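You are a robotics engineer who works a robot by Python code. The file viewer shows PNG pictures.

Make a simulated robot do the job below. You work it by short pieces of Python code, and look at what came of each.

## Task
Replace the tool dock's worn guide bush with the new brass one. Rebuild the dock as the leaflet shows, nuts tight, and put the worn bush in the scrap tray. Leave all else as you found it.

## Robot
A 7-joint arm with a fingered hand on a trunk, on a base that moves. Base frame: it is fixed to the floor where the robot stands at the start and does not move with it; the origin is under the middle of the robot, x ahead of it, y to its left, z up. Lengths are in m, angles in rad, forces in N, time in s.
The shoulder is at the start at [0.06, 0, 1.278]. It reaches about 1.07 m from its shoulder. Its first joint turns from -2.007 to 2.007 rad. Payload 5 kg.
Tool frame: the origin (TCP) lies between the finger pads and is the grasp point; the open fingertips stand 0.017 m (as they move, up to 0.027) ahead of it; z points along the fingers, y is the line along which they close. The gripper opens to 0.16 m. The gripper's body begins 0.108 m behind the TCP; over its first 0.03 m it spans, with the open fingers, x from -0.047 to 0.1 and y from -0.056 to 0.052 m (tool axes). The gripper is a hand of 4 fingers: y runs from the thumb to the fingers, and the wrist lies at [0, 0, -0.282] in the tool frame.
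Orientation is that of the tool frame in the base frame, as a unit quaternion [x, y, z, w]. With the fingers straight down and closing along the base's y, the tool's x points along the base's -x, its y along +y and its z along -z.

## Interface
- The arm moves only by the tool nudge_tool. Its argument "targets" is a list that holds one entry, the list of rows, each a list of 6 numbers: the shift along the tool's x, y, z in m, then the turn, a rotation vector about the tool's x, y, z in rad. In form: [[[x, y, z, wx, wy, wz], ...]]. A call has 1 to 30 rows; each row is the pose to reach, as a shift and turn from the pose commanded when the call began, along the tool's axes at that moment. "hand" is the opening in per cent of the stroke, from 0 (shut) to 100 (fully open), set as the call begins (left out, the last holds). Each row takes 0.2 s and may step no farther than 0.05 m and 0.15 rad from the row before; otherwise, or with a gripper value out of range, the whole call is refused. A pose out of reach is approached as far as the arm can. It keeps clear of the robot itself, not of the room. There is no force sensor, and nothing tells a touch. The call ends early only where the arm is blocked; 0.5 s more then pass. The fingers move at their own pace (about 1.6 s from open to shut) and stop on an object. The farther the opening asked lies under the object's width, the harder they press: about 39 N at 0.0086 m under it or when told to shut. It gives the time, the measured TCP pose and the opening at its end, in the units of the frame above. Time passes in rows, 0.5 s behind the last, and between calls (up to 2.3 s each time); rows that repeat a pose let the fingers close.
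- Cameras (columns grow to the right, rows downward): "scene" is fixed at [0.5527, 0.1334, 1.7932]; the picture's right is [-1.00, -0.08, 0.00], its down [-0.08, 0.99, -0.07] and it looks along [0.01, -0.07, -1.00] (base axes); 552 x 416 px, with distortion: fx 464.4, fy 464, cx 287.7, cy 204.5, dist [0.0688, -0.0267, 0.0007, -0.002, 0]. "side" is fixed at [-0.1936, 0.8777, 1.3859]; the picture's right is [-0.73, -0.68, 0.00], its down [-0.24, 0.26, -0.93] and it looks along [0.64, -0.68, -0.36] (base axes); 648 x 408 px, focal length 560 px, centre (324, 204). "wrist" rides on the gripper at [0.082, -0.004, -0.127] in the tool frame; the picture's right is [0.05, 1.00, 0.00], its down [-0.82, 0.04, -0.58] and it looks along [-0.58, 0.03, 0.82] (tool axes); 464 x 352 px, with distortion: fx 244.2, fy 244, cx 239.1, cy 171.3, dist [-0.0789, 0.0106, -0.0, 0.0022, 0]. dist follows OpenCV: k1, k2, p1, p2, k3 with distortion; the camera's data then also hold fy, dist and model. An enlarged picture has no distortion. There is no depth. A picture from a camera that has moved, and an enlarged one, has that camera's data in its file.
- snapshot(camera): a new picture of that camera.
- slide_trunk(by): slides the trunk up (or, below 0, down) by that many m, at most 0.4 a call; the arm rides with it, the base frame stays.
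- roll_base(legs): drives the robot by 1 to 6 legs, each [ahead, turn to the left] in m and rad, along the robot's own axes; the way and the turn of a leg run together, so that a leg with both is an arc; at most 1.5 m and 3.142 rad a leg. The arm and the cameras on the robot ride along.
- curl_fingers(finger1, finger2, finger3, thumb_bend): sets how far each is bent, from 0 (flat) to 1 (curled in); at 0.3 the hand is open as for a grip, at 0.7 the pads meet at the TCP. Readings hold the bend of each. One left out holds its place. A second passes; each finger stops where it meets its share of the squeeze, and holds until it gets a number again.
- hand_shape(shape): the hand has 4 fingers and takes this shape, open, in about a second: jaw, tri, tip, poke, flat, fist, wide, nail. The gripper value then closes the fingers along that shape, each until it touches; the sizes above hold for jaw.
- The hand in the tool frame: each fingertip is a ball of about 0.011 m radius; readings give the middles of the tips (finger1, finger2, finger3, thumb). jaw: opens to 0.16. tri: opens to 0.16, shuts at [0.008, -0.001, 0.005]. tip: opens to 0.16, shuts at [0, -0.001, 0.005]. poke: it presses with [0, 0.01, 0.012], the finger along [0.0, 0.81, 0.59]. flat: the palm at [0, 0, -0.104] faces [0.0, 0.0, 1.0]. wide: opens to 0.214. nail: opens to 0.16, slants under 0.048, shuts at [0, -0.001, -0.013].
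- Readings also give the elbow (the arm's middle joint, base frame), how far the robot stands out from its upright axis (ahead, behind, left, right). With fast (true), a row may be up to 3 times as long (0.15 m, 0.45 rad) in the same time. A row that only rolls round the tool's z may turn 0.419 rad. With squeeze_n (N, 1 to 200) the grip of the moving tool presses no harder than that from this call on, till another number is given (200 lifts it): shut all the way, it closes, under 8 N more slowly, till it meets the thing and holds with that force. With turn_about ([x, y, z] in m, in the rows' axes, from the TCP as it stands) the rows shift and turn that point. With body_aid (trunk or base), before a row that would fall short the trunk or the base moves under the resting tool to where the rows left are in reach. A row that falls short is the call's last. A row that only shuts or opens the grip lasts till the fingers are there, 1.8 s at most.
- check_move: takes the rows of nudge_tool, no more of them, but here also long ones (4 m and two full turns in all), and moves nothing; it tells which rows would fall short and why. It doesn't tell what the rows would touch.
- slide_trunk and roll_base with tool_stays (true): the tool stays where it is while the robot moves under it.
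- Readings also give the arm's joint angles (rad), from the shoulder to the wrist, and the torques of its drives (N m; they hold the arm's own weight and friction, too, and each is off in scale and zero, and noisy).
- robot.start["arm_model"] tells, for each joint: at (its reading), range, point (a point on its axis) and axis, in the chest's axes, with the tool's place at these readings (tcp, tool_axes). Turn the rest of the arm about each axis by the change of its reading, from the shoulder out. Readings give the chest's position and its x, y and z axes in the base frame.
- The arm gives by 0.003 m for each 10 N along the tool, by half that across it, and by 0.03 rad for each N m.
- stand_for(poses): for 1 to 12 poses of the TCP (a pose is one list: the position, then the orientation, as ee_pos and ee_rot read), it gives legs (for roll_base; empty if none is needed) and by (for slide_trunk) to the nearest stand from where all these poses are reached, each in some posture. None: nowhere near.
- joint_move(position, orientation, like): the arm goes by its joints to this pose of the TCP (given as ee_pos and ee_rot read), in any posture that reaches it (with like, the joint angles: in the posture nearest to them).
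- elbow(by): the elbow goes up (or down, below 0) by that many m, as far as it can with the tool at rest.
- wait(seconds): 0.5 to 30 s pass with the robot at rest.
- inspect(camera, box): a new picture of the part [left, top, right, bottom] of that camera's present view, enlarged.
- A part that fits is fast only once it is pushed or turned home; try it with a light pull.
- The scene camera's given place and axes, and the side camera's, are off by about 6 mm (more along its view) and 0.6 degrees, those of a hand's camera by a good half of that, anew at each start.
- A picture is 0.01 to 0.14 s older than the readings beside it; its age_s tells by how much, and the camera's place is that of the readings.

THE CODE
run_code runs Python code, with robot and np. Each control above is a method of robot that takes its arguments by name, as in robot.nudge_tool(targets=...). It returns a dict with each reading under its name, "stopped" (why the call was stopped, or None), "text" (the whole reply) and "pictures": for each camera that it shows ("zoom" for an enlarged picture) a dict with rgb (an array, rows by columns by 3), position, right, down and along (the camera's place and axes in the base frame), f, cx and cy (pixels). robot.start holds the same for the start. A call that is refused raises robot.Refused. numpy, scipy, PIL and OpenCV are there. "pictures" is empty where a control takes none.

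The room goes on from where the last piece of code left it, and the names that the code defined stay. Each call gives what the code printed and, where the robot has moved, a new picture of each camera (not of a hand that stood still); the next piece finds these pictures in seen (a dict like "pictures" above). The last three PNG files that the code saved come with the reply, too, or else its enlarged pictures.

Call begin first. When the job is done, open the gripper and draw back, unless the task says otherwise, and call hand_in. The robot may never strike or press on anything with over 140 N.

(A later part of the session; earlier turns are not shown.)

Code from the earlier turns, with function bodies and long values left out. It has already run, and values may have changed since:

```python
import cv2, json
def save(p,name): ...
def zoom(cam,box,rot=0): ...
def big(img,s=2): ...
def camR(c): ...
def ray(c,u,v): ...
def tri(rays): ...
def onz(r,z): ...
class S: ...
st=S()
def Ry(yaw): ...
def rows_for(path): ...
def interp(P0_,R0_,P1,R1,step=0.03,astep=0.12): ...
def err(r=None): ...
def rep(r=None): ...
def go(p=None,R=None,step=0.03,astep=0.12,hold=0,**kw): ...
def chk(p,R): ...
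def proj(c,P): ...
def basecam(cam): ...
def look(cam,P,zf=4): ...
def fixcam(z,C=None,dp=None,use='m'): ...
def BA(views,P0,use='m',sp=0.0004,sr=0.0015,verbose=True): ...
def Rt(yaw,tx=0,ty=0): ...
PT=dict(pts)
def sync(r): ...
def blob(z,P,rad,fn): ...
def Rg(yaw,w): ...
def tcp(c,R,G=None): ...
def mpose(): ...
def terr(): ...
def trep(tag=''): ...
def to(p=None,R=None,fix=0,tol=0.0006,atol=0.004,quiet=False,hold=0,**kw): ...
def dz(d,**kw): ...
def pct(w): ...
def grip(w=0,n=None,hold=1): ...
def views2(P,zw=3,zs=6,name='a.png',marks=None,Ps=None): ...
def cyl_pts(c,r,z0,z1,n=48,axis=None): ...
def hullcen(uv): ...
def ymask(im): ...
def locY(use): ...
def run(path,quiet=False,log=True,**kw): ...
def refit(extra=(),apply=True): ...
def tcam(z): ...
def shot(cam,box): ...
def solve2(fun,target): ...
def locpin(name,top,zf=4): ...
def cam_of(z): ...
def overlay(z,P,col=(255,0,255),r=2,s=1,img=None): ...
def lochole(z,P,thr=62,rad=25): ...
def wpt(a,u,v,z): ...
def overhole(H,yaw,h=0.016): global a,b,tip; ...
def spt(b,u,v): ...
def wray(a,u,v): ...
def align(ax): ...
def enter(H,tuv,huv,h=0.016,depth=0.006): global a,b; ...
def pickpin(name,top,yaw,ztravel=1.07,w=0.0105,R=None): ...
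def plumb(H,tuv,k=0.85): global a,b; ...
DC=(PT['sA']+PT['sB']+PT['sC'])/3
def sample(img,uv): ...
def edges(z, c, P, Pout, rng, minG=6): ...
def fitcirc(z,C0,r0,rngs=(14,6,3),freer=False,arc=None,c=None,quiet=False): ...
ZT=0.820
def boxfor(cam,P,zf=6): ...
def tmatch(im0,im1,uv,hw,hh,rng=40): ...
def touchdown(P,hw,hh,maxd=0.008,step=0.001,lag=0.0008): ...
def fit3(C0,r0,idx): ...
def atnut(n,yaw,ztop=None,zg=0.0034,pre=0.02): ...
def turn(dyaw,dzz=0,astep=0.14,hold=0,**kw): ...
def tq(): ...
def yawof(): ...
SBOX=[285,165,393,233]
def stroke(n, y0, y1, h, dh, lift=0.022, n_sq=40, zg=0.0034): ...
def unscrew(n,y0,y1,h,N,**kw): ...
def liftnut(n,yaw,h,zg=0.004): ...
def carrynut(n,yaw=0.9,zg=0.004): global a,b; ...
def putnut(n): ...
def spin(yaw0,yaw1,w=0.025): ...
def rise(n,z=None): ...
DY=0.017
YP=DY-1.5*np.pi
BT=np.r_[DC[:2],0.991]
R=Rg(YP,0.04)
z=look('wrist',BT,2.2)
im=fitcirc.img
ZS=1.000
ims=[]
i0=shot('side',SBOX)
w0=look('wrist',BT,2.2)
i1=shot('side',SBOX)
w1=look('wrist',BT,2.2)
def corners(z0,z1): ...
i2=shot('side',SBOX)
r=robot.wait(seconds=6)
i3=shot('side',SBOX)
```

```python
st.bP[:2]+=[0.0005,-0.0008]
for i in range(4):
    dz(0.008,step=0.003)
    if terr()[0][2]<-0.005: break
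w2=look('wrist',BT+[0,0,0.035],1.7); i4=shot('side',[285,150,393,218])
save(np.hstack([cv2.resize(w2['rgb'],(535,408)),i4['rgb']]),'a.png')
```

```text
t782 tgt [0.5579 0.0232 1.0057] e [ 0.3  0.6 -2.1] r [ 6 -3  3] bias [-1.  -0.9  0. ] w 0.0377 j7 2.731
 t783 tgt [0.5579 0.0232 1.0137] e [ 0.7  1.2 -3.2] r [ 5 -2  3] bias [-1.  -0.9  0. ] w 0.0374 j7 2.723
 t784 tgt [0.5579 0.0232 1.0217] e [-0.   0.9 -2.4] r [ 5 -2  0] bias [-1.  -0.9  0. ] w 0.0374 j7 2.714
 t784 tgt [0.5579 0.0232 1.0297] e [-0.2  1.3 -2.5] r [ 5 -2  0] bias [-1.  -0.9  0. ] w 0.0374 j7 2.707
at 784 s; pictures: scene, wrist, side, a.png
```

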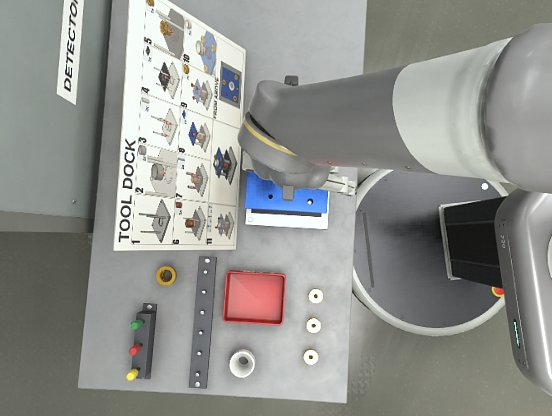

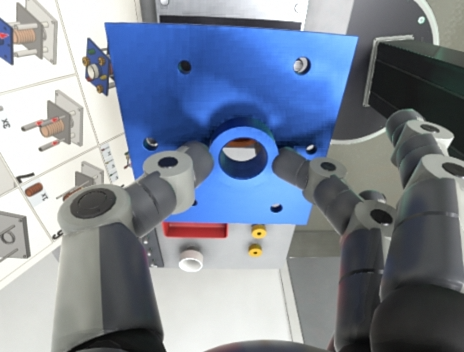

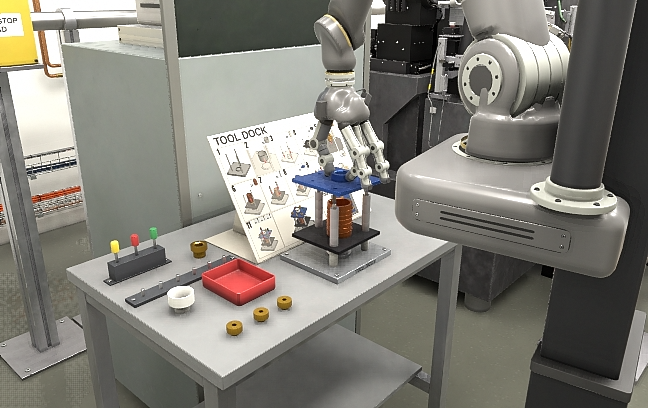

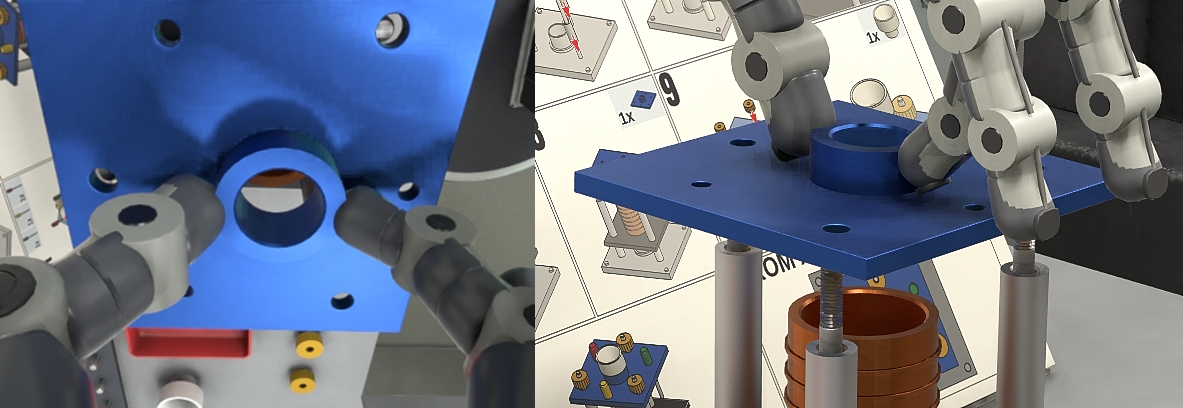

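```python
dz(0.006,step=0.003,quiet=True); dz(0.02,step=0.007)
PL=np.array([0.55,-0.21]); st.bP[:]=0
to(tcp(np.r_[PL,1.05],R),step=0.015); to(tcp(np.r_[PL,ZT+0.008+0.0135+0.015],R),step=0.015)
print(st.last['joint angles'])
w3=look('wrist',st.tP,1.7); save(np.hstack([w2['rgb'],w3['rgb']]),'a.png')
```

```text
t786 tgt [0.5579 0.0232 1.0557] e [-2.4 -0.  -0.1] r [ 3 -1  0] bias [-1.  -0.9  0. ] w 0.0374 j7 2.677
 t790 tgt [ 0.5497 -0.21    1.0552] e [ 1.2  1.1 -2. ] r [-1  1  0] bias [0. 0. 0.] w 0.0374 j7 2.166
 t793 tgt [ 0.5497 -0.21    0.8617] e [ 1.2  0.7 -0.9] r [-3  2  0] bias [0. 0. 0.] w 0.0372 j7 2.283
[0.84, 0.92, -0.042, 1.785, -0.113, 0.536, 2.283]
at 793 s; pictures: scene, wrist, side, a.png
```

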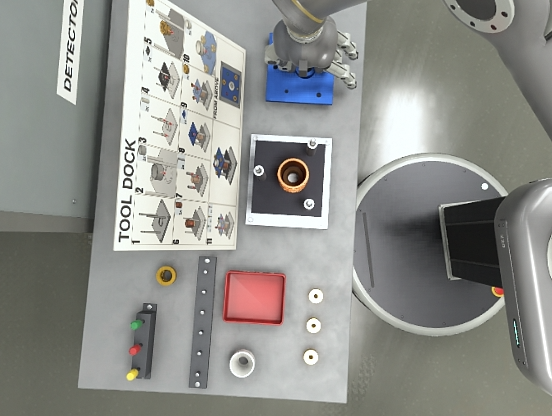

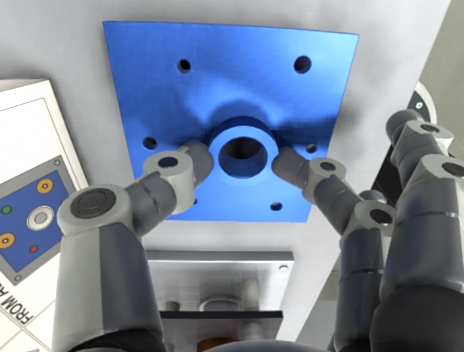

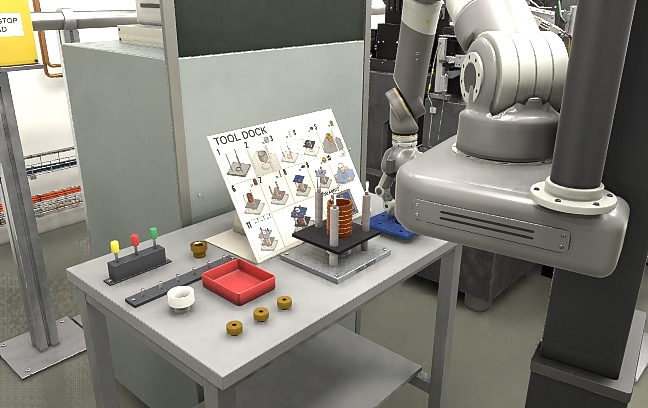

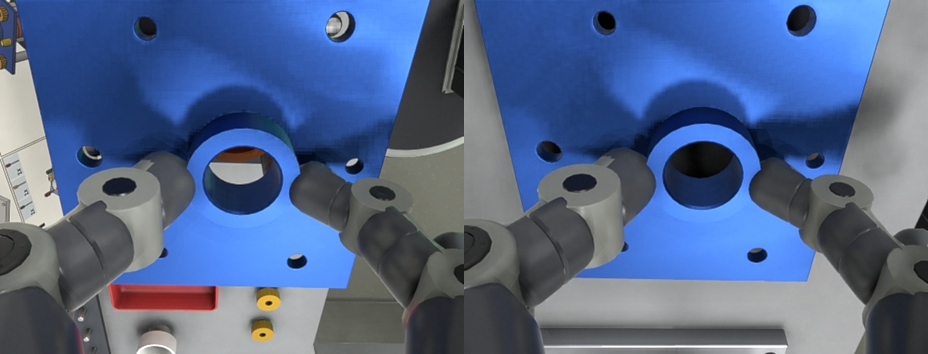

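```python
dz(-0.010,step=0.003)
Pc=np.array([PL[0]+0.066,PL[1]+0.072,ZT+0.012])
print(touchdown(Pc,30,18,maxd=0.009,lag=0.0015)); trep()
save(look('side',np.r_[PL+[0.02,0.04],ZT+0.02],6),'a.png')
```

```text
t794 tgt [ 0.5497 -0.21    0.8517] e [ 2.   1.1 -1. ] r [-3  2  0] bias [0. 0. 0.] w 0.0372 j7 2.285
down 1.0 object 0.01 q 1.00 ez -0.2
down 2.0 object 0.02 q 1.00 ez -0.6
True
 t795 tgt [ 0.5497 -0.21    0.8497] e [ 0.1  2.3 -0.6] r [-3  2  0] bias [0. 0. 0.] w 0.0372 j7 2.286
at 795 s; pictures: scene, wrist, side, a.png
```

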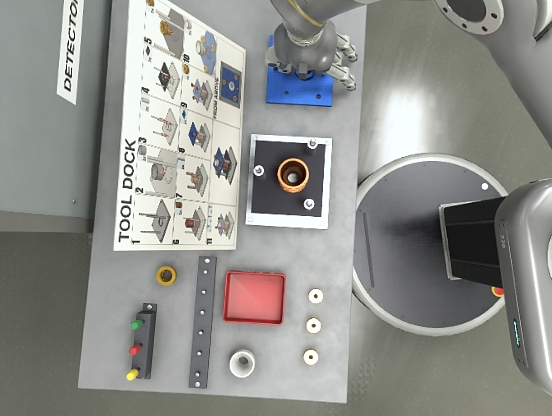

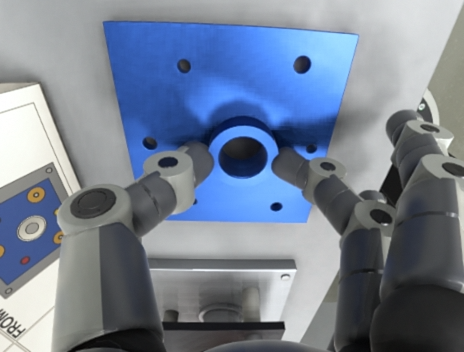

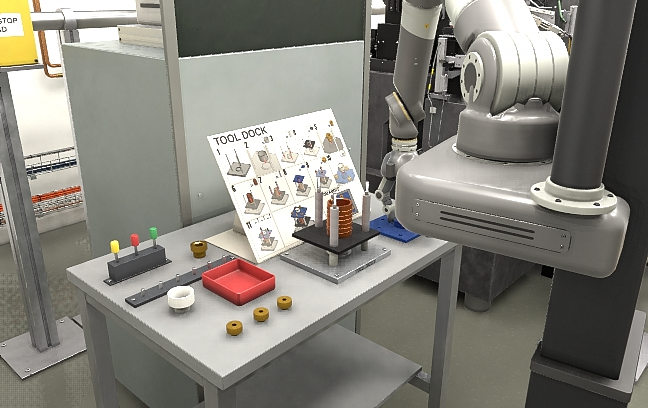

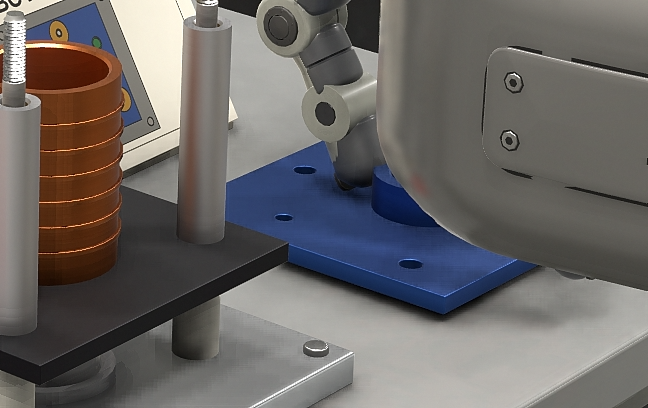

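```python
Pc=np.array([PL[0]-0.060,PL[1]+0.071,ZT+0.008])
print(touchdown(Pc,40,14,maxd=0.008,lag=0.0015)); trep()
save(look('side',np.r_[PL+[0.02,0.04],ZT+0.02],6),'a.png')
```

```text
down 1.0 object 1.19 q 0.73 ez -0.8
down 2.0 object 0.87 q 0.67 ez -0.2
down 3.0 object 0.71 q 0.66 ez 0.3
True
 t796 tgt [ 0.5497 -0.21    0.8467] e [1.3 1.3 0.3] r [-3 -1  0] bias [0. 0. 0.] w 0.0373 j7 2.285
at 796 s; pictures: scene, wrist, side, a.png
```

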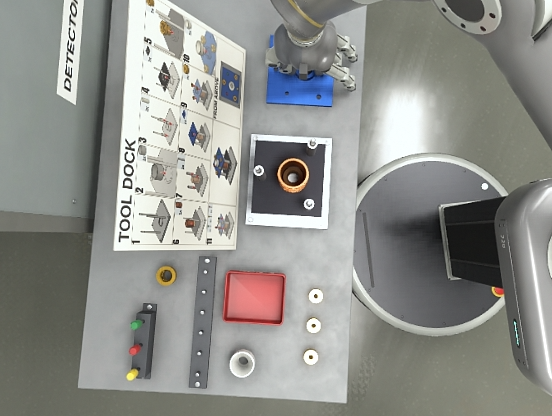

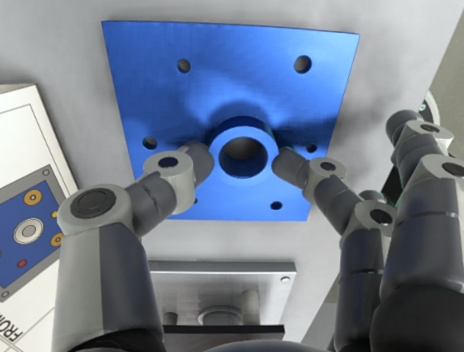

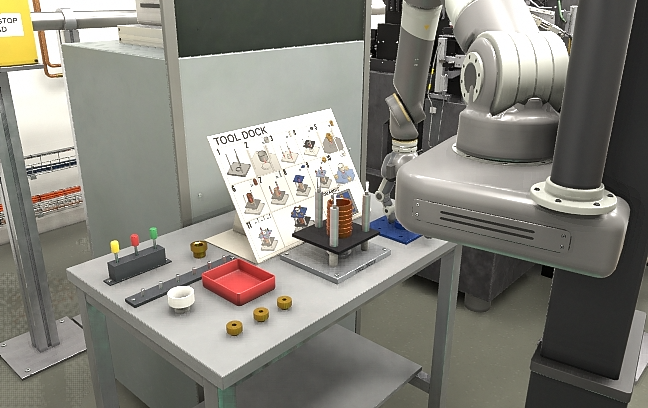

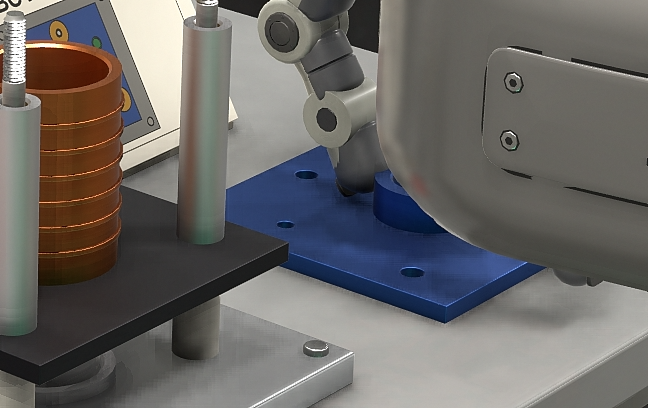

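```python
PLpose=(st.tP.copy(),st.tR)
grip(0.054); dz(0.03,step=0.01,quiet=True); wPL=look('wrist',np.r_[PL,ZT+0.01],1.5)
to(np.r_[PL,1.06],quiet=True)
sv=[]
to(np.r_[DC[:2],1.05],Rg(YP,0.05),hand=pct(0.075),quiet=True); sv.append(look('wrist',np.r_[DC[:2],0.95],2.2))
turn(1.6); sv.append(look('wrist',np.r_[DC[:2],0.95],2.2))
turn(1.55); sv.append(look('wrist',np.r_[DC[:2],0.95],2.2))
turn(1.56); sv.append(look('wrist',np.r_[DC[:2],0.95],2.2)); print(yawof(),st.last['joint angles'])
sd_=shot('side',[285,165,405,260]); sc_=look('scene',np.r_[DC[:2],0.95],5)
save(np.vstack([np.hstack([s['rgb'] for s in sv[:2]]),np.hstack([s['rgb'] for s in sv[2:]])]),'a.png')
save(np.hstack([sd_['rgb'],sc_['rgb'][:408]]),'b.png')
```

```text
grip t798 tgt [ 0.5497 -0.21    0.8467] e [0.5 1.4 0.5] r [-4 -8  0] bias [0. 0. 0.] w 0.0581 j7 2.283
  tips [-0.0003, 0.0378, 0.0061] [0.0007, -0.0445, 0.0052]
0.014611019615310899 [1.316, 0.562, 0.998, 2.185, -0.894, 0.874, -1.508]
at 811 s; pictures: scene, wrist, side, a.png, b.png
```

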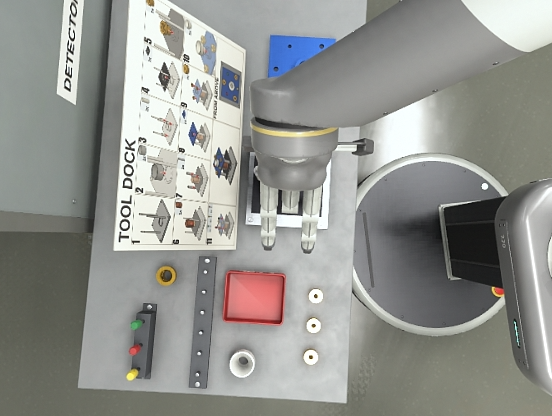

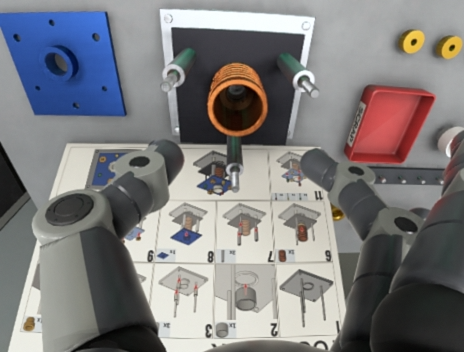

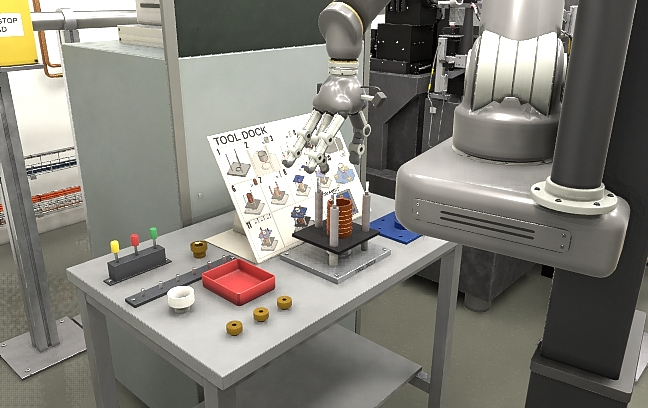

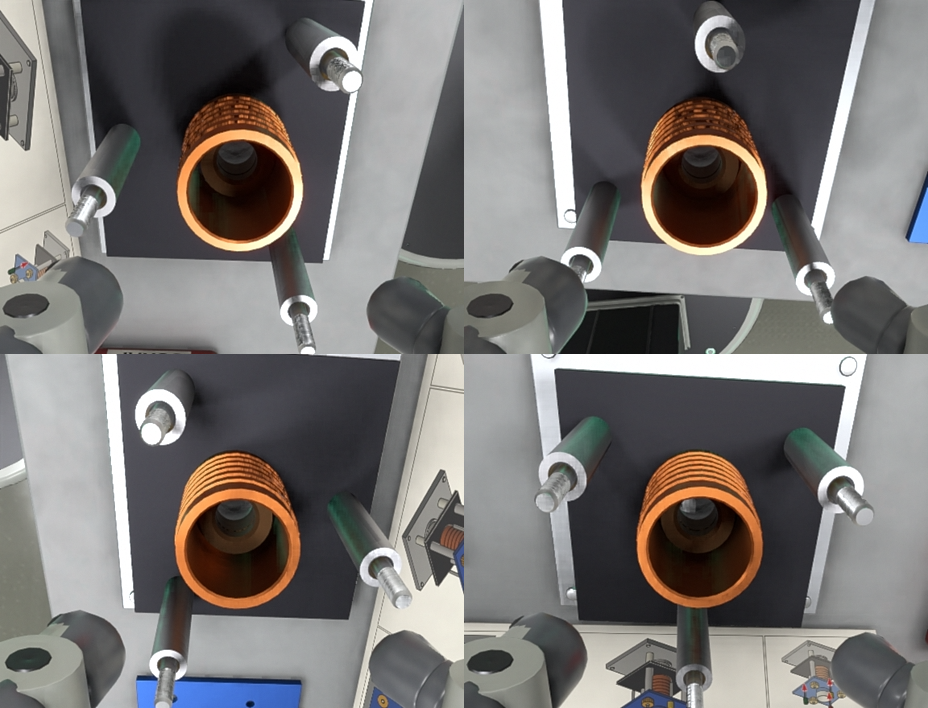

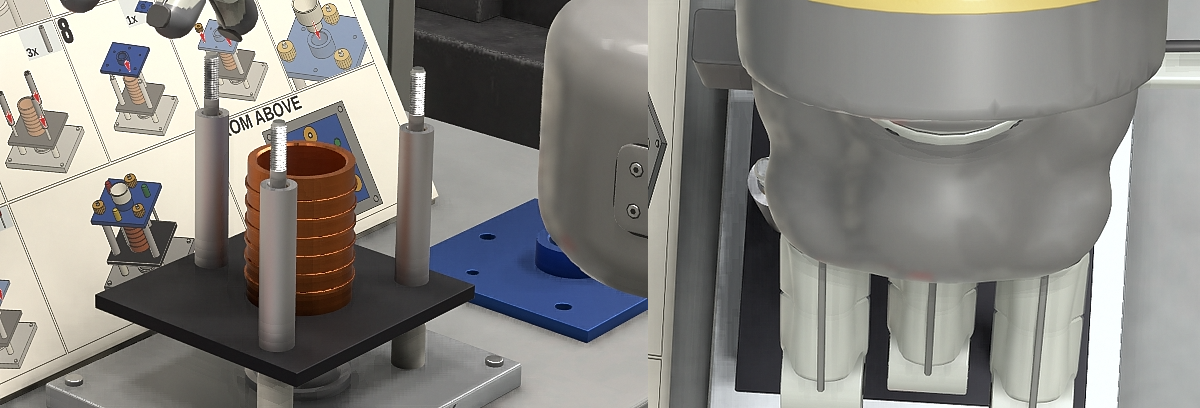

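```python
def fitN(zs,C0,r0,rngs=(14,6,3),arcs=None):
    C0=np.array(C0,float)
    for it in range(2):
        rays=[];rs=[];ims=[]
        for i,z in enumerate(zs):
            d=fitcirc(z,C0,r0,rngs=rngs,freer=True,quiet=True); ims.append(fitcirc.img)
            if fitcirc.inl>0.45:
                q=C0+np.r_[d,0]; o=cam_of(z)['position']; rays.append((o,(q-o)/np.linalg.norm(q-o))); rs.append(fitcirc.r)
        C0,e=tri(rays); print(C0,'r',np.round(np.array(rs)*1000,2),np.array(e)); r0=np.mean(rs) if it else r0
    fitN.ims=ims; return C0,r0
print(onz(ray(fixcam(sd_),302,160),0.95),onz(ray(fixcam(sd_),302,160),0.955))
SLT,RS=fitN(sv,np.r_[DC[:2],0.951],0.0265)
save(np.hstack(fitN.ims),'a.png')
print(st.last['elbow']); r=robot.elbow(by=0.15); st.last=r; print(r['elbow'],r['joint angles']); trep()
```

```text
[0.5667 0.0133 0.95  ] [0.5582 0.0231 0.955 ]
[0.5582 0.0224 0.9546] r [28.28 26.25 28.26 28.3 ] [0.56 1.02 0.77 0.23]
[0.5577 0.0222 0.956 ] r [27.83 27.84 27.81 27.84] [0.1  0.11 0.16 0.19]
[0.2749, -0.0555, 1.5944]
[0.3094, 0.081, 1.6308] [0.485, 0.342, 0.03, 2.187, -0.152, 0.721, -2.072]
 t814 tgt [0.5586 0.0236 1.05  ] e [0.9 2.5 0.5] r [ 0 -2 -3] bias [0. 0. 0.] w 0.0738 j7 -2.072
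at 814 s; pictures: scene, wrist, side, a.png
```

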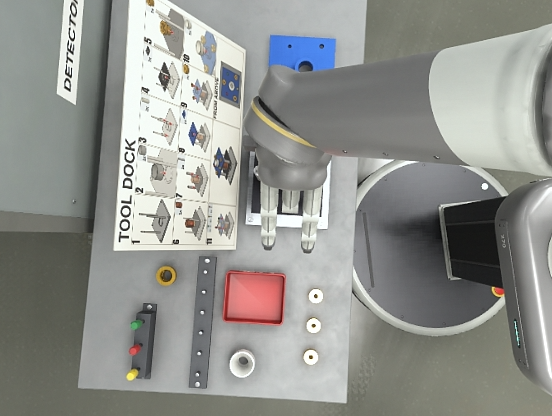

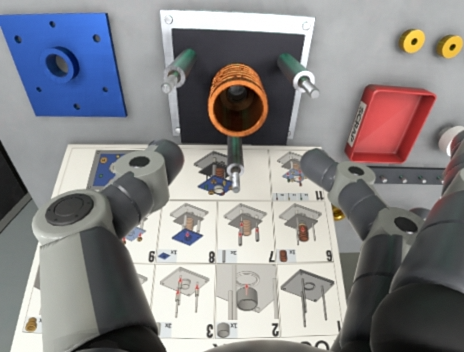

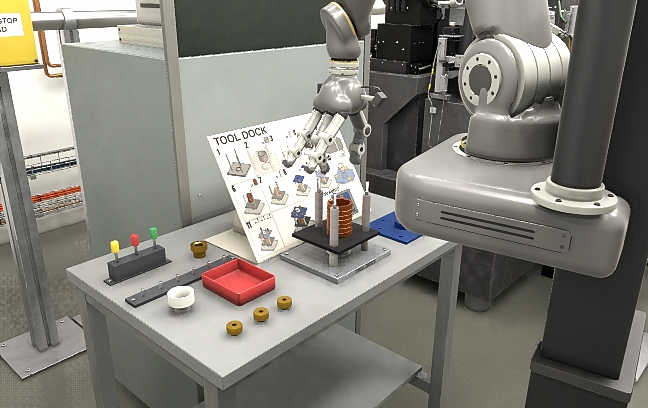

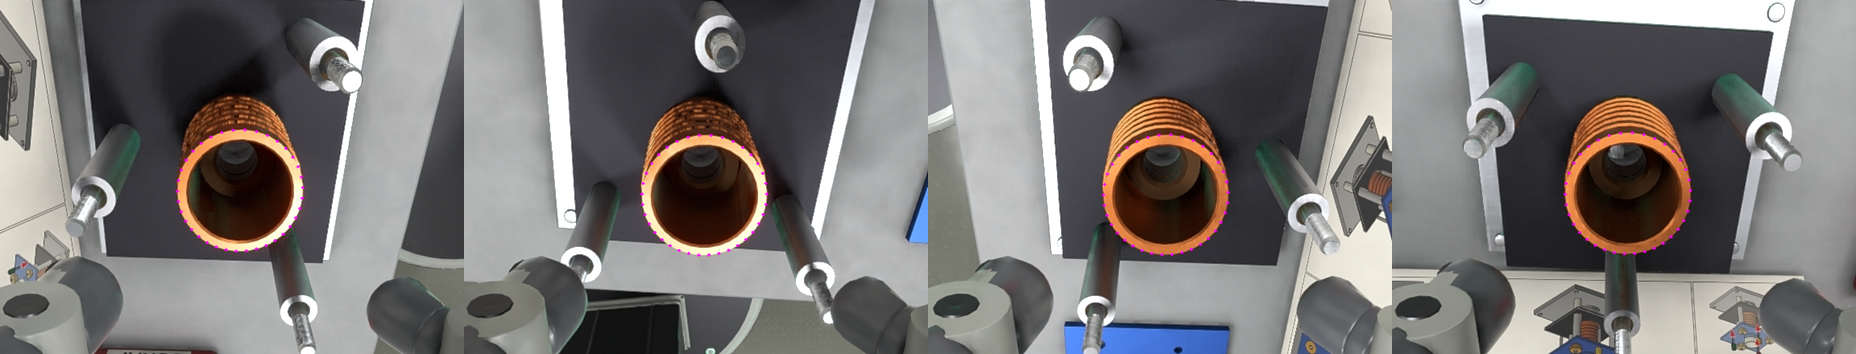

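```python
RS=0.0278; R=Rg(DY,0.053); st.bP[:]=0
to(tcp(SLT+[0,0,0.06],R),R,hand=pct(0.066),quiet=True); to(tcp(SLT+[0,0,0.03],R),step=0.01,quiet=True)
z=look('wrist',SLT,2.5); d=fitcirc(z,SLT,RS,freer=True); st.bP[:2]+=d
to(tcp(SLT+[0,0,0.01],R),step=0.008,quiet=True); to(tcp(SLT-[0,0,0.008],R),step=0.006)
z=look('wrist',SLT,1.7); d=fitcirc(z,SLT,RS,rngs=(6,3))
save(np.hstack([cv2.resize(fitcirc.img,(535,408)),shot('side',[275,140,415,228])['rgb']]),'a.png')
```

```text
circle [0.5584 0.0218] off [ 0.62 -0.37] r 27.68 inl 84 / 90
 t818 tgt [0.5577 0.0225 0.9532] e [ 2.1  0.6 -0.8] r [1 0 3] bias [ 0.6 -0.4  0. ] w 0.0652 j7 -2.005
circle [0.5583 0.0224] off [0.56 0.23] r 27.80 inl 71 / 90
at 818 s; pictures: scene, wrist, side, a.png
```

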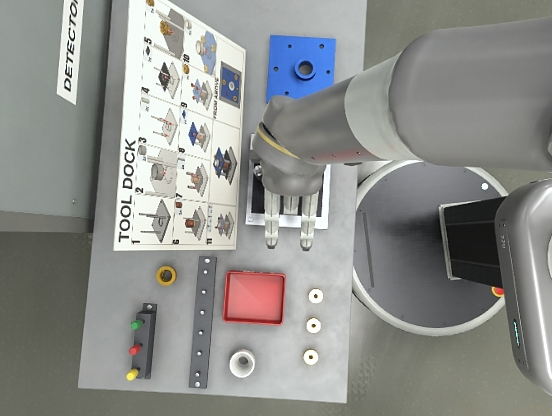

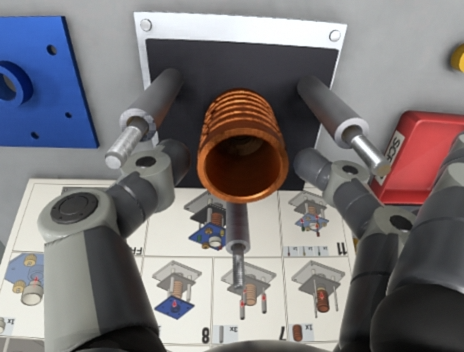

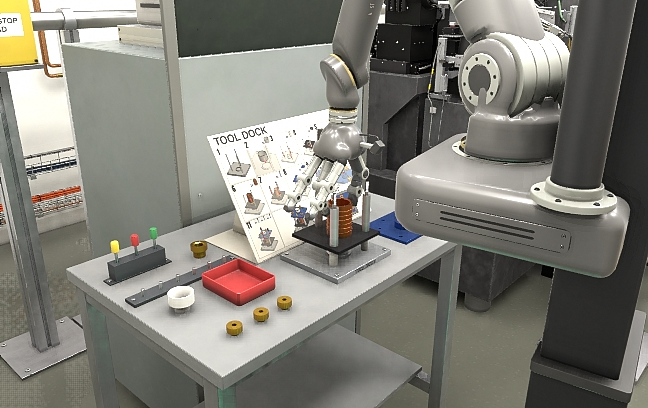

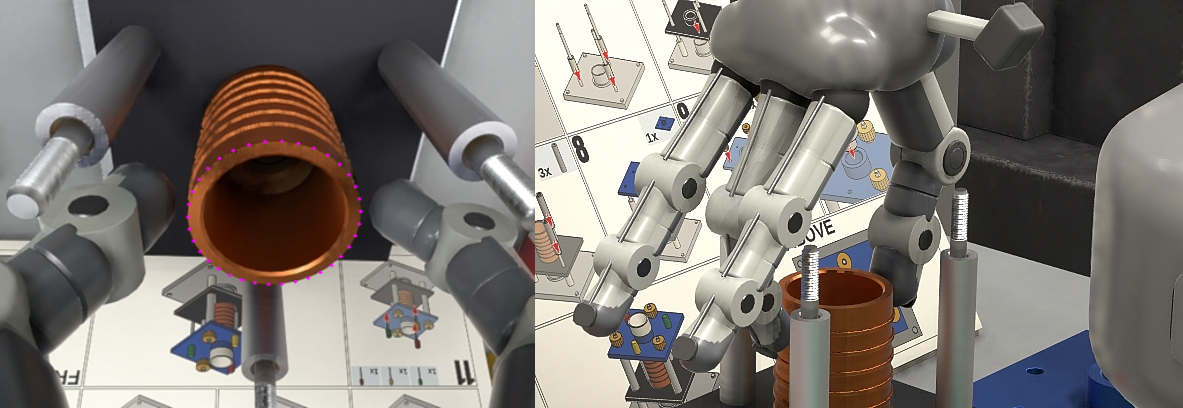

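```python
st.bP[:2]+=d; to(quiet=True,squeeze_n=12)
def curl(**kw):
    r=robot.curl_fingers(**kw); st.last=r; print('curl',r['bend'],r['width'],r['fingertips'],r['stopped']); return r
curl(finger1=0,finger2=0.58,finger3=0,thumb_bend=0.585)
r=robot.wait(seconds=1.5); print(r['bend'],r['fingertips'])
z=look('wrist',SLT,1.7); d=fitcirc(z,SLT,RS,rngs=(6,3))
save(np.hstack([cv2.resize(fitcirc.img,(535,408)),shot('side',[275,140,415,228])['rgb']]),'a.png')
```

```text
curl [0.0, 0.56, 0.0, 0.59] 0.1501 [[0.0303, 0.1251, -0.0155], [0.0005, 0.0382, 0.0072], [-0.0301, 0.1261, -0.0173], [-0.0002, -0.0363, 0.004]] None
[0.0, 0.56, 0.0, 0.6] [[0.0303, 0.1251, -0.0155], [-0.0002, 0.0387, 0.0063], [-0.0301, 0.1261, -0.0173], [-0.0003, -0.0365, 0.0066]]
circle [0.558  0.0244] off [0.29 2.27] r 27.80 inl 74 / 90
at 821 s; pictures: scene, wrist, side, a.png
```

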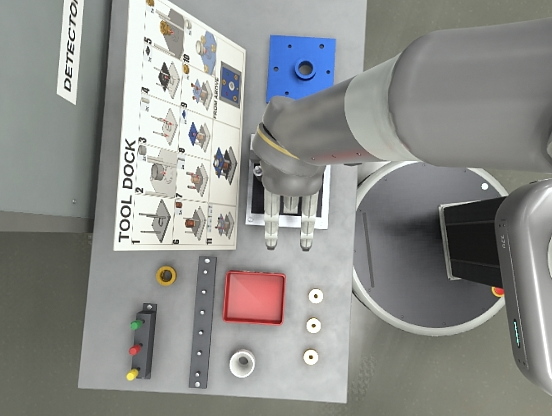

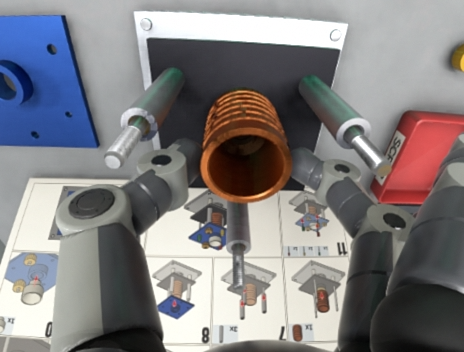

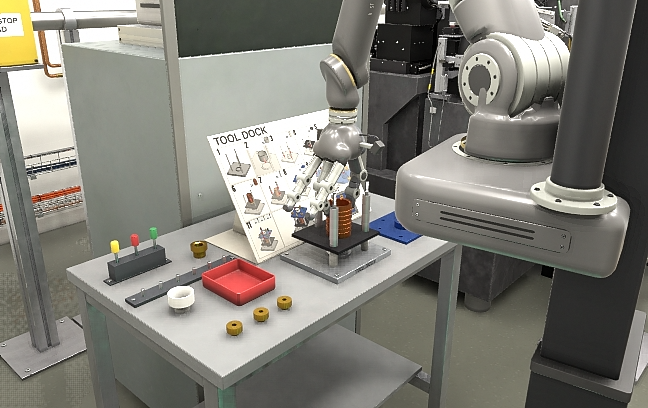

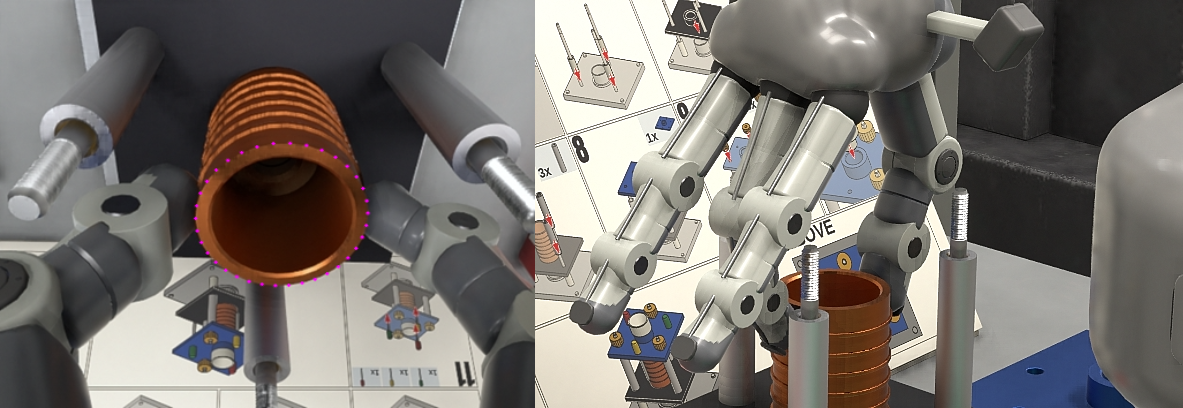

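```python
st.bP[1]-=0.001
dz(0.01,step=0.003); z=look('wrist',SLT+[0,0,0.01],1.7); d=fitcirc(z,SLT+[0,0,0.01],RS,rngs=(10,3),freer=True); print(st.last['bend'])
assert fitcirc.inl>0.6
dz(0.04,step=0.005); z=look('wrist',SLT+[0,0,0.05],1.7); d=fitcirc(z,SLT+[0,0,0.05],RS,rngs=(10,3),freer=True); print(st.last['bend'])
save(np.hstack([cv2.resize(fitcirc.img,(535,408)),shot('side',[275,160,415,248])['rgb']]),'a.png')
```

```text
t822 tgt [0.5577 0.0225 0.9632] e [3.6 0.1 0. ] r [ 1 -2  3] bias [ 1.2 -1.1  0. ] w 0.1509 j7 -2.012
circle [0.5566 0.0225] off [-1.16  0.29] r 28.03 inl 15 / 90
[0.0, 0.57, 0.0, 0.6]
Traceback (most recent call last):
  File "code69", line 4, in <module>
    assert fitcirc.inl>0.6
           ^^^^^^^^^^^^^^^
AssertionError
at 822 s; pictures: scene, wrist, side, 729_zoom.png
```

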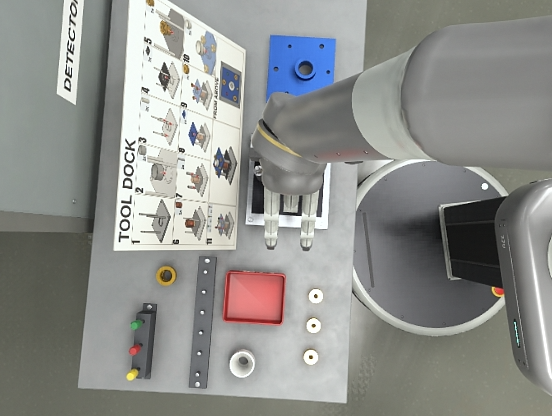

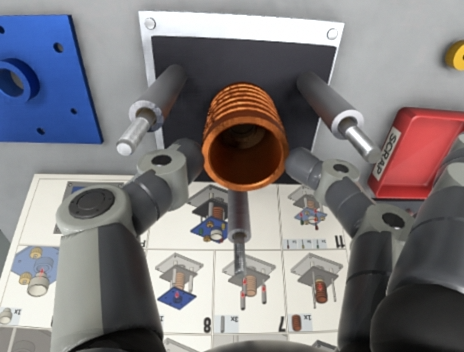

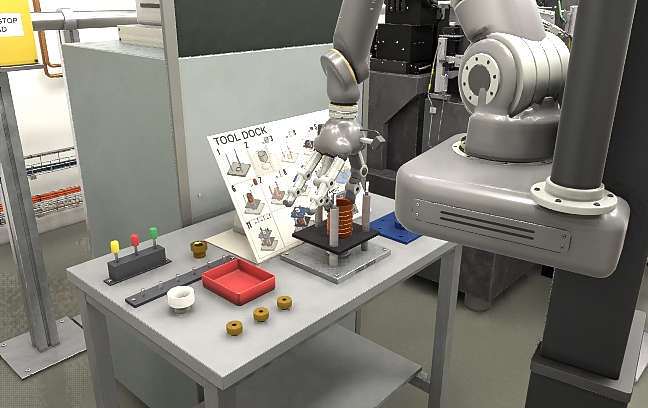

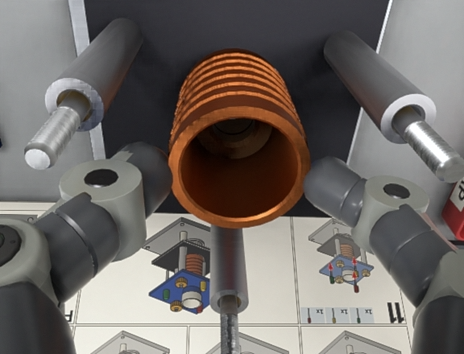

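```python
curl(finger2=0.52,thumb_bend=0.53)
to(tcp(SLT-[0,0,0.009],R),step=0.005,squeeze_n=25)
z=look('wrist',SLT,1.7); d=fitcirc(z,SLT,RS,rngs=(10,6,3)); 
if fitcirc.inl>0.6: st.bP[:2]+=d; to()
curl(finger2=0.72,thumb_bend=0.72)
r=robot.wait(seconds=1.0); print(r['bend'],r['fingertips'])
z=look('wrist',SLT,1.7); d=fitcirc(z,SLT,RS,rngs=(10,6,3)); i1=fitcirc.img
dz(0.005,step=0.002); z=look('wrist',SLT+[0,0,0.005],1.7); d=fitcirc(z,SLT+[0,0,0.005],RS,rngs=(14,6,3),freer=True); print(st.last['bend'],st.last['fingertips'])
save(np.hstack([i1,fitcirc.img]),'a.png')
```

```text
curl [0.0, 0.52, 0.0, 0.53] 0.1614 [[0.0303, 0.1251, -0.0155], [0.0003, 0.0468, 0.0066], [-0.0301, 0.1261, -0.0173], [0.0007, -0.0466, 0.0044]] None
 t824 tgt [0.5577 0.0225 0.9522] e [ 1.7 -0.7 -1.8] r [ 1 -2  5] bias [ 1.2 -1.1  0. ] w 0.1612 j7 -2.004
circle [0.5559 0.0245] off [-1.8   2.35] r 27.80 inl 65 / 90
 t824 tgt [0.5577 0.0225 0.9522] e [0.2 2.6 0.2] r [ 1 -2  5] bias [-0.6  1.2  0. ] w 0.1612 j7 -1.998
curl [0.0, 0.55, 0.0, 0.63] 0.1487 [[0.0303, 0.1251, -0.0155], [-0.0001, 0.039, 0.009], [-0.0301, 0.1261, -0.0173], [-0.0005, -0.0343, 0.007]] None
[0.0, 0.55, 0.0, 0.63] [[0.0303, 0.1251, -0.0155], [-0.0001, 0.039, 0.009], [-0.0301, 0.1261, -0.0173], [-0.0005, -0.0343, 0.007]]
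circle [0.5576 0.0207] off [-0.19 -1.52] r 27.80 inl 23 / 90
 t828 tgt [0.5577 0.0225 0.9572] e [ 0.8  0.9 -2.3] r [-7 -2  1] bias [-0.6  1.2  0. ] w 0.1474 j7 -1.995
circle [0.5577 0.0246] off [-0.02  2.38] r 25.33 inl 32 / 90
[0.0, 0.55, 0.0, 0.63] [[0.0303, 0.1251, -0.0155], [0.0004, 0.0399, 0.0086], [-0.0301, 0.1261, -0.0173], [-0.0002, -0.0325, 0.0069]]
at 828 s; pictures: scene, wrist, side, a.png
```

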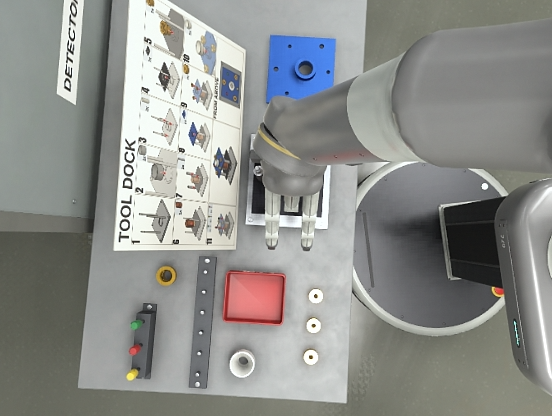

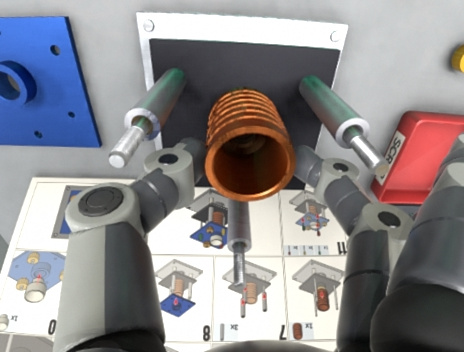

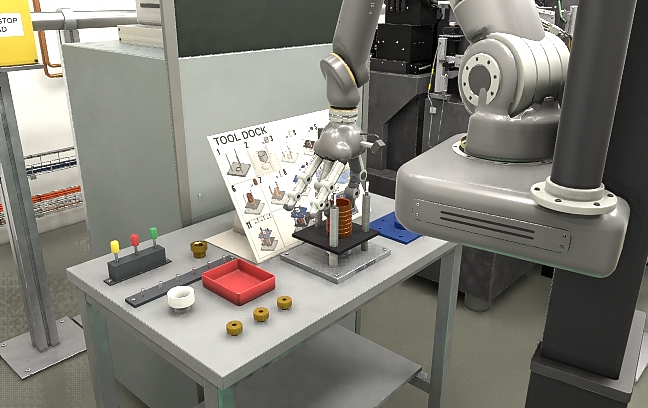

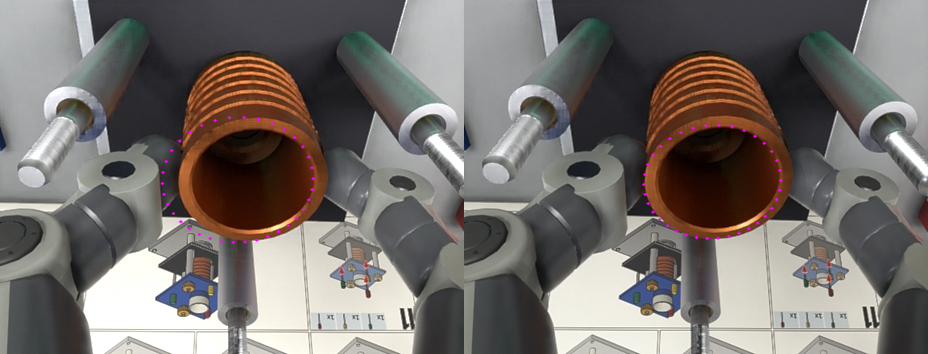

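```python
def coarse(z,C0,r0,span=0.007,stp=0.0005,c=None):
    c=c or cam_of(z); img=cv2.GaussianBlur(z['rgb'].astype(np.float32),(0,0),1.2)
    t=np.linspace(0,2*np.pi,60,endpoint=False); u=np.c_[np.cos(t),np.sin(t),0*t]
    px=np.linalg.norm(proj(c,C0+[0.001,0,0])-proj(c,C0)); w=max(0.0003,1.6/px*0.001); best=(-1,None)
    for dx in np.arange(-span,span+1e-9,stp):
        for dy in np.arange(-span,span+1e-9,stp):
            cc=C0+[dx,dy,0]; v=sample(img,np.stack([proj(c,cc+(r0-w)*u),proj(c,cc+(r0+w)*u)]))
            s=np.sqrt(np.linalg.norm(v[0]-v[1],axis=1)).mean()
            if s>best[0]: best=(s,np.array([dx,dy,0]))
    return best[1]
def findc(z,C0,r0,span=0.006,freer=False,stp=0.0005,tag=''):
    C0=np.array(C0,float); d0=coarse(z,C0,r0,span,stp); d=fitcirc(z,C0+d0,r0,rngs=(5,3),freer=freer,quiet=True)+d0[:2]
    print(tag,'off',np.round(d*1000,2),'r %.2f inl %.2f'%(fitcirc.r*1000,fitcirc.inl)); return d
def studs(which='ABC'):
    out=[];ims=[]
    for n in which:
        T=np.r_[PT['n'+n][:2],ZS]; zz=look('wrist',T,5); d=findc(zz,T,0.003,span=0.005,stp=0.00033,tag='stud '+n); ims.append(fitcirc.img)
        if fitcirc.inl>0.7: out.append(d)
    studs.ims=ims; return np.mean(out,0) if out else None
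ds=studs('AB'); z=look('wrist',SLT,2); d=findc(z,SLT+[0,0,0.005],RS,span=0.008,freer=True,tag='sleeve')
save(np.hstack(studs.ims+[fitcirc.img]),'a.png'); save(shot('side',[285,180,395,260]),'b.png')
```

```text
stud A off [ 1.76 -5.22] r 3.00 inl 0.51
stud B off [ 1.33 -1.35] r 3.00 inl 1.00
sleeve off [-1.67  4.56] r 27.16 inl 0.81
at 828 s; pictures: a.png, b.png
```

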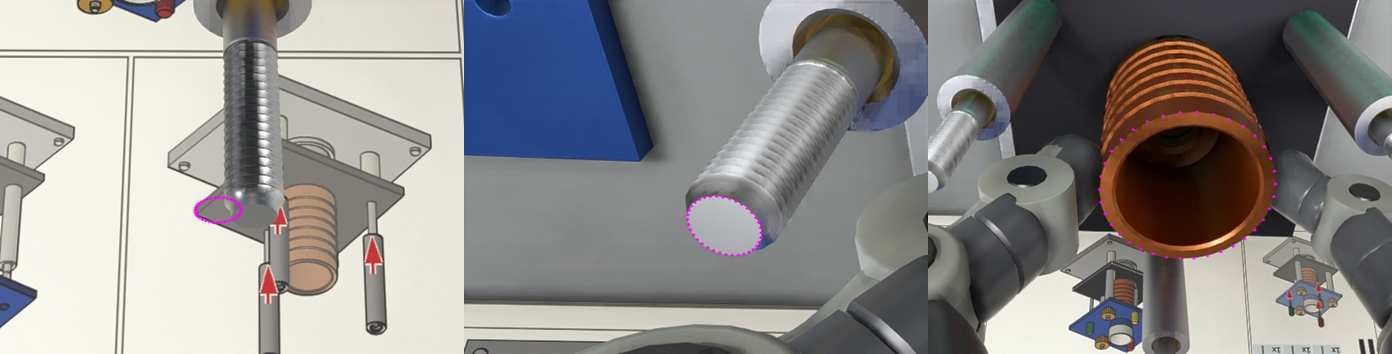

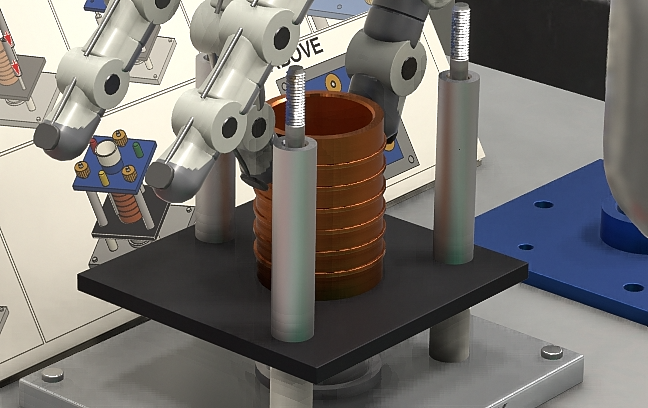

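```python
st.bP[1]-=0.004; to(step=0.002)
dz(0.008,step=0.002); z=look('wrist',SLT+[0,0,0.013],2); d=findc(z,SLT+[0,0,0.010],RS,span=0.008,freer=True,tag='sleeve'); print(st.last['fingertips'])
save(np.hstack([cv2.resize(fitcirc.img,(535,408)),shot('side',[285,180,395,260])['rgb']]),'a.png')
```

```text
t828 tgt [0.5577 0.0225 0.9572] e [ 1.5 -1.8 -2.5] r [-3 -4  1] bias [-0.6 -2.8  0. ] w 0.146 j7 -2.004
 t829 tgt [0.5577 0.0225 0.9652] e [-0.5 -3.  -0.1] r [-1 -2  3] bias [-0.6 -2.8  0. ] w 0.1456 j7 -2.012
sleeve off [-0.04  7.63] r 27.87 inl 0.71
[[0.0303, 0.1251, -0.0155], [0.0, 0.042, 0.0091], [-0.0301, 0.1261, -0.0173], [0.0003, -0.0307, 0.0079]]
at 829 s; pictures: scene, wrist, side, a.png
```

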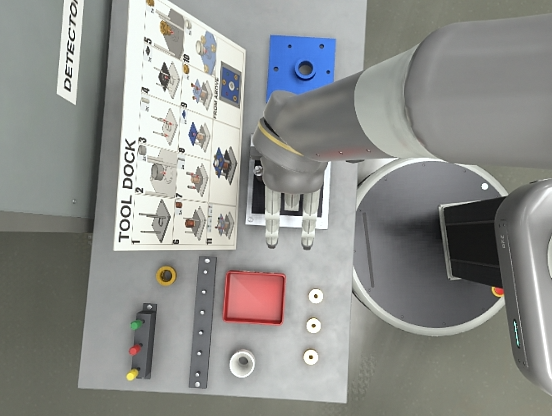

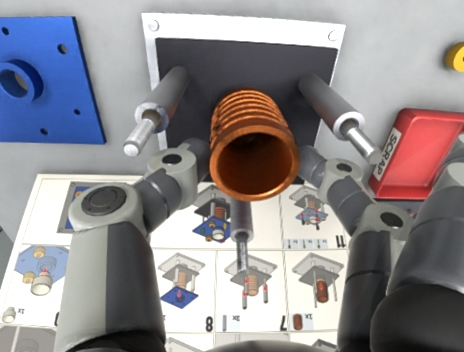

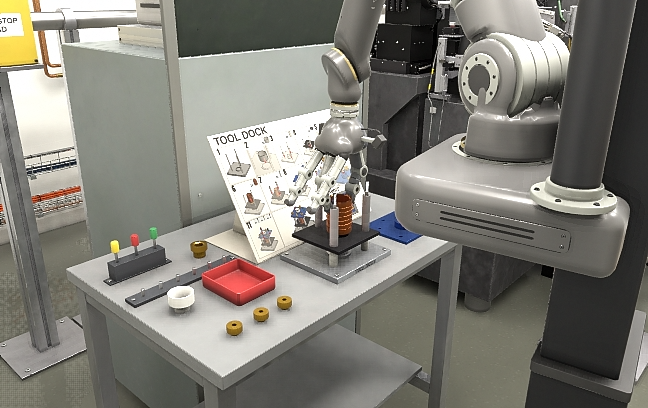

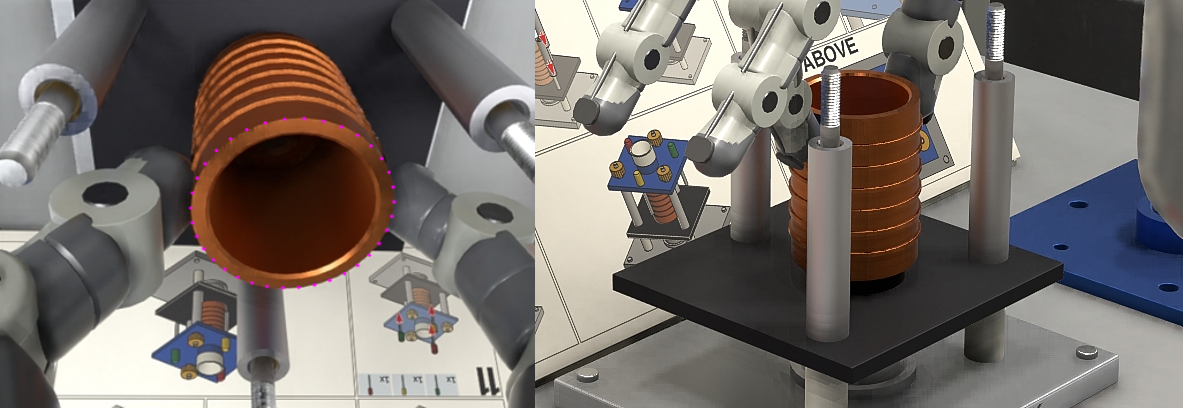

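```python
st.bP[1]-=0.002; dz(-0.0095,step=0.002)
curl(finger2=0.50,thumb_bend=0.55); st.bP[1]+=0.004; to(quiet=True); curl(finger2=0.51,thumb_bend=0.52)
dz(0.04,step=0.008); z=look('wrist',SLT,2); d=findc(z,SLT,RS,freer=True,tag='sleeve'); save(fitcirc.img,'c.png')
dz(0.06,quiet=True); st.bP[:]=0
# profile view
PH=np.array([0.60,0.36,1.05]); cs=fixcam(dict(cam='side',f=1,cx=0,cy=0))['position']; v=cs-PH; az=np.arctan2(v[1],v[0]); el=np.arctan2(v[2],np.hypot(*v[:2]))
robot.hand_shape(shape='tip'); to(PH+[0,0,0.02],Ry(az-np.pi),hand=pct(0.046),quiet=True); to(PH,hold=2)
hp1=look('side',PH+[0,0,0.06]+st.tR.apply([0,0.025,0]),3.4); print(st.last['bend'],st.last['fingertips'])
curl(finger1=0.27,finger2=0.615,finger3=0.27,thumb_bend=0.61)
hp2=look('side',PH+[0,0,0.06]+st.tR.apply([0,0.025,0]),3.4)
def grid(z,xs,s=2):
    img=big(z['rgb'],s); c=fixcam(z)
    for y in np.arange(-0.1,0.141,0.02):
        for zz in np.arange(-0.16,0.021,0.02):
            u,v_=proj(c,z['tP']+z['tR'].apply([xs,y,zz]))[0]*s; cv2.circle(img,(int(u),int(v_)),3 if abs(y)+abs(zz)<1e-6 else 1,(255,0,255),-1)
    return img
save(grid(hp1,0),'a.png'); save(grid(hp2,0),'b.png')
```

```text
t830 tgt [0.5577 0.0225 0.9557] e [-0.8 -2.1 -1.1] r [ 1 -2  3] bias [-0.6 -4.8  0. ] w 0.1451 j7 -2.009
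curl [0.0, 0.5, 0.0, 0.55] 0.1578 [[0.0303, 0.1251, -0.0155], [0.0007, 0.0499, 0.0077], [-0.0301, 0.1261, -0.0173], [0.0001, -0.0437, 0.0039]] None
curl [0.0, 0.51, 0.0, 0.52] 0.1627 [[0.0303, 0.1251, -0.0155], [0.0002, 0.0488, 0.0071], [-0.0301, 0.1261, -0.0173], [-0.0005, -0.0489, 0.0037]] None
 t835 tgt [0.5577 0.0225 0.9957] e [ 0.8  0.2 -0.4] r [ 1 -2  3] bias [-0.6 -0.8  0. ] w 0.1627 j7 -2.026
sleeve off [-0.7   2.07] r 27.66 inl 0.90
 t840 tgt [0.6  0.36 1.05] e [-1.3  1.9  0.1] r [-2 -1 -2] bias [0. 0. 0.] w 0.0466 j7 -0.709
[0.01, 0.59, 0.05, 0.58] [[0.0302, 0.1246, -0.0153], [-0.0001, 0.0326, 0.006], [-0.0302, 0.1192, -0.0104], [-0.0003, -0.0352, 0.004]]
curl [0.25, 0.61, 0.16, 0.6] 0.1163 [[0.0303, 0.0975, 0.0042], [-0.0002, 0.0287, 0.0064], [-0.0299, 0.1064, 0.0006], [-0.0009, -0.0308, 0.0037]] None
at 841 s; pictures: scene, wrist, side, c.png, a.png, b.png
```

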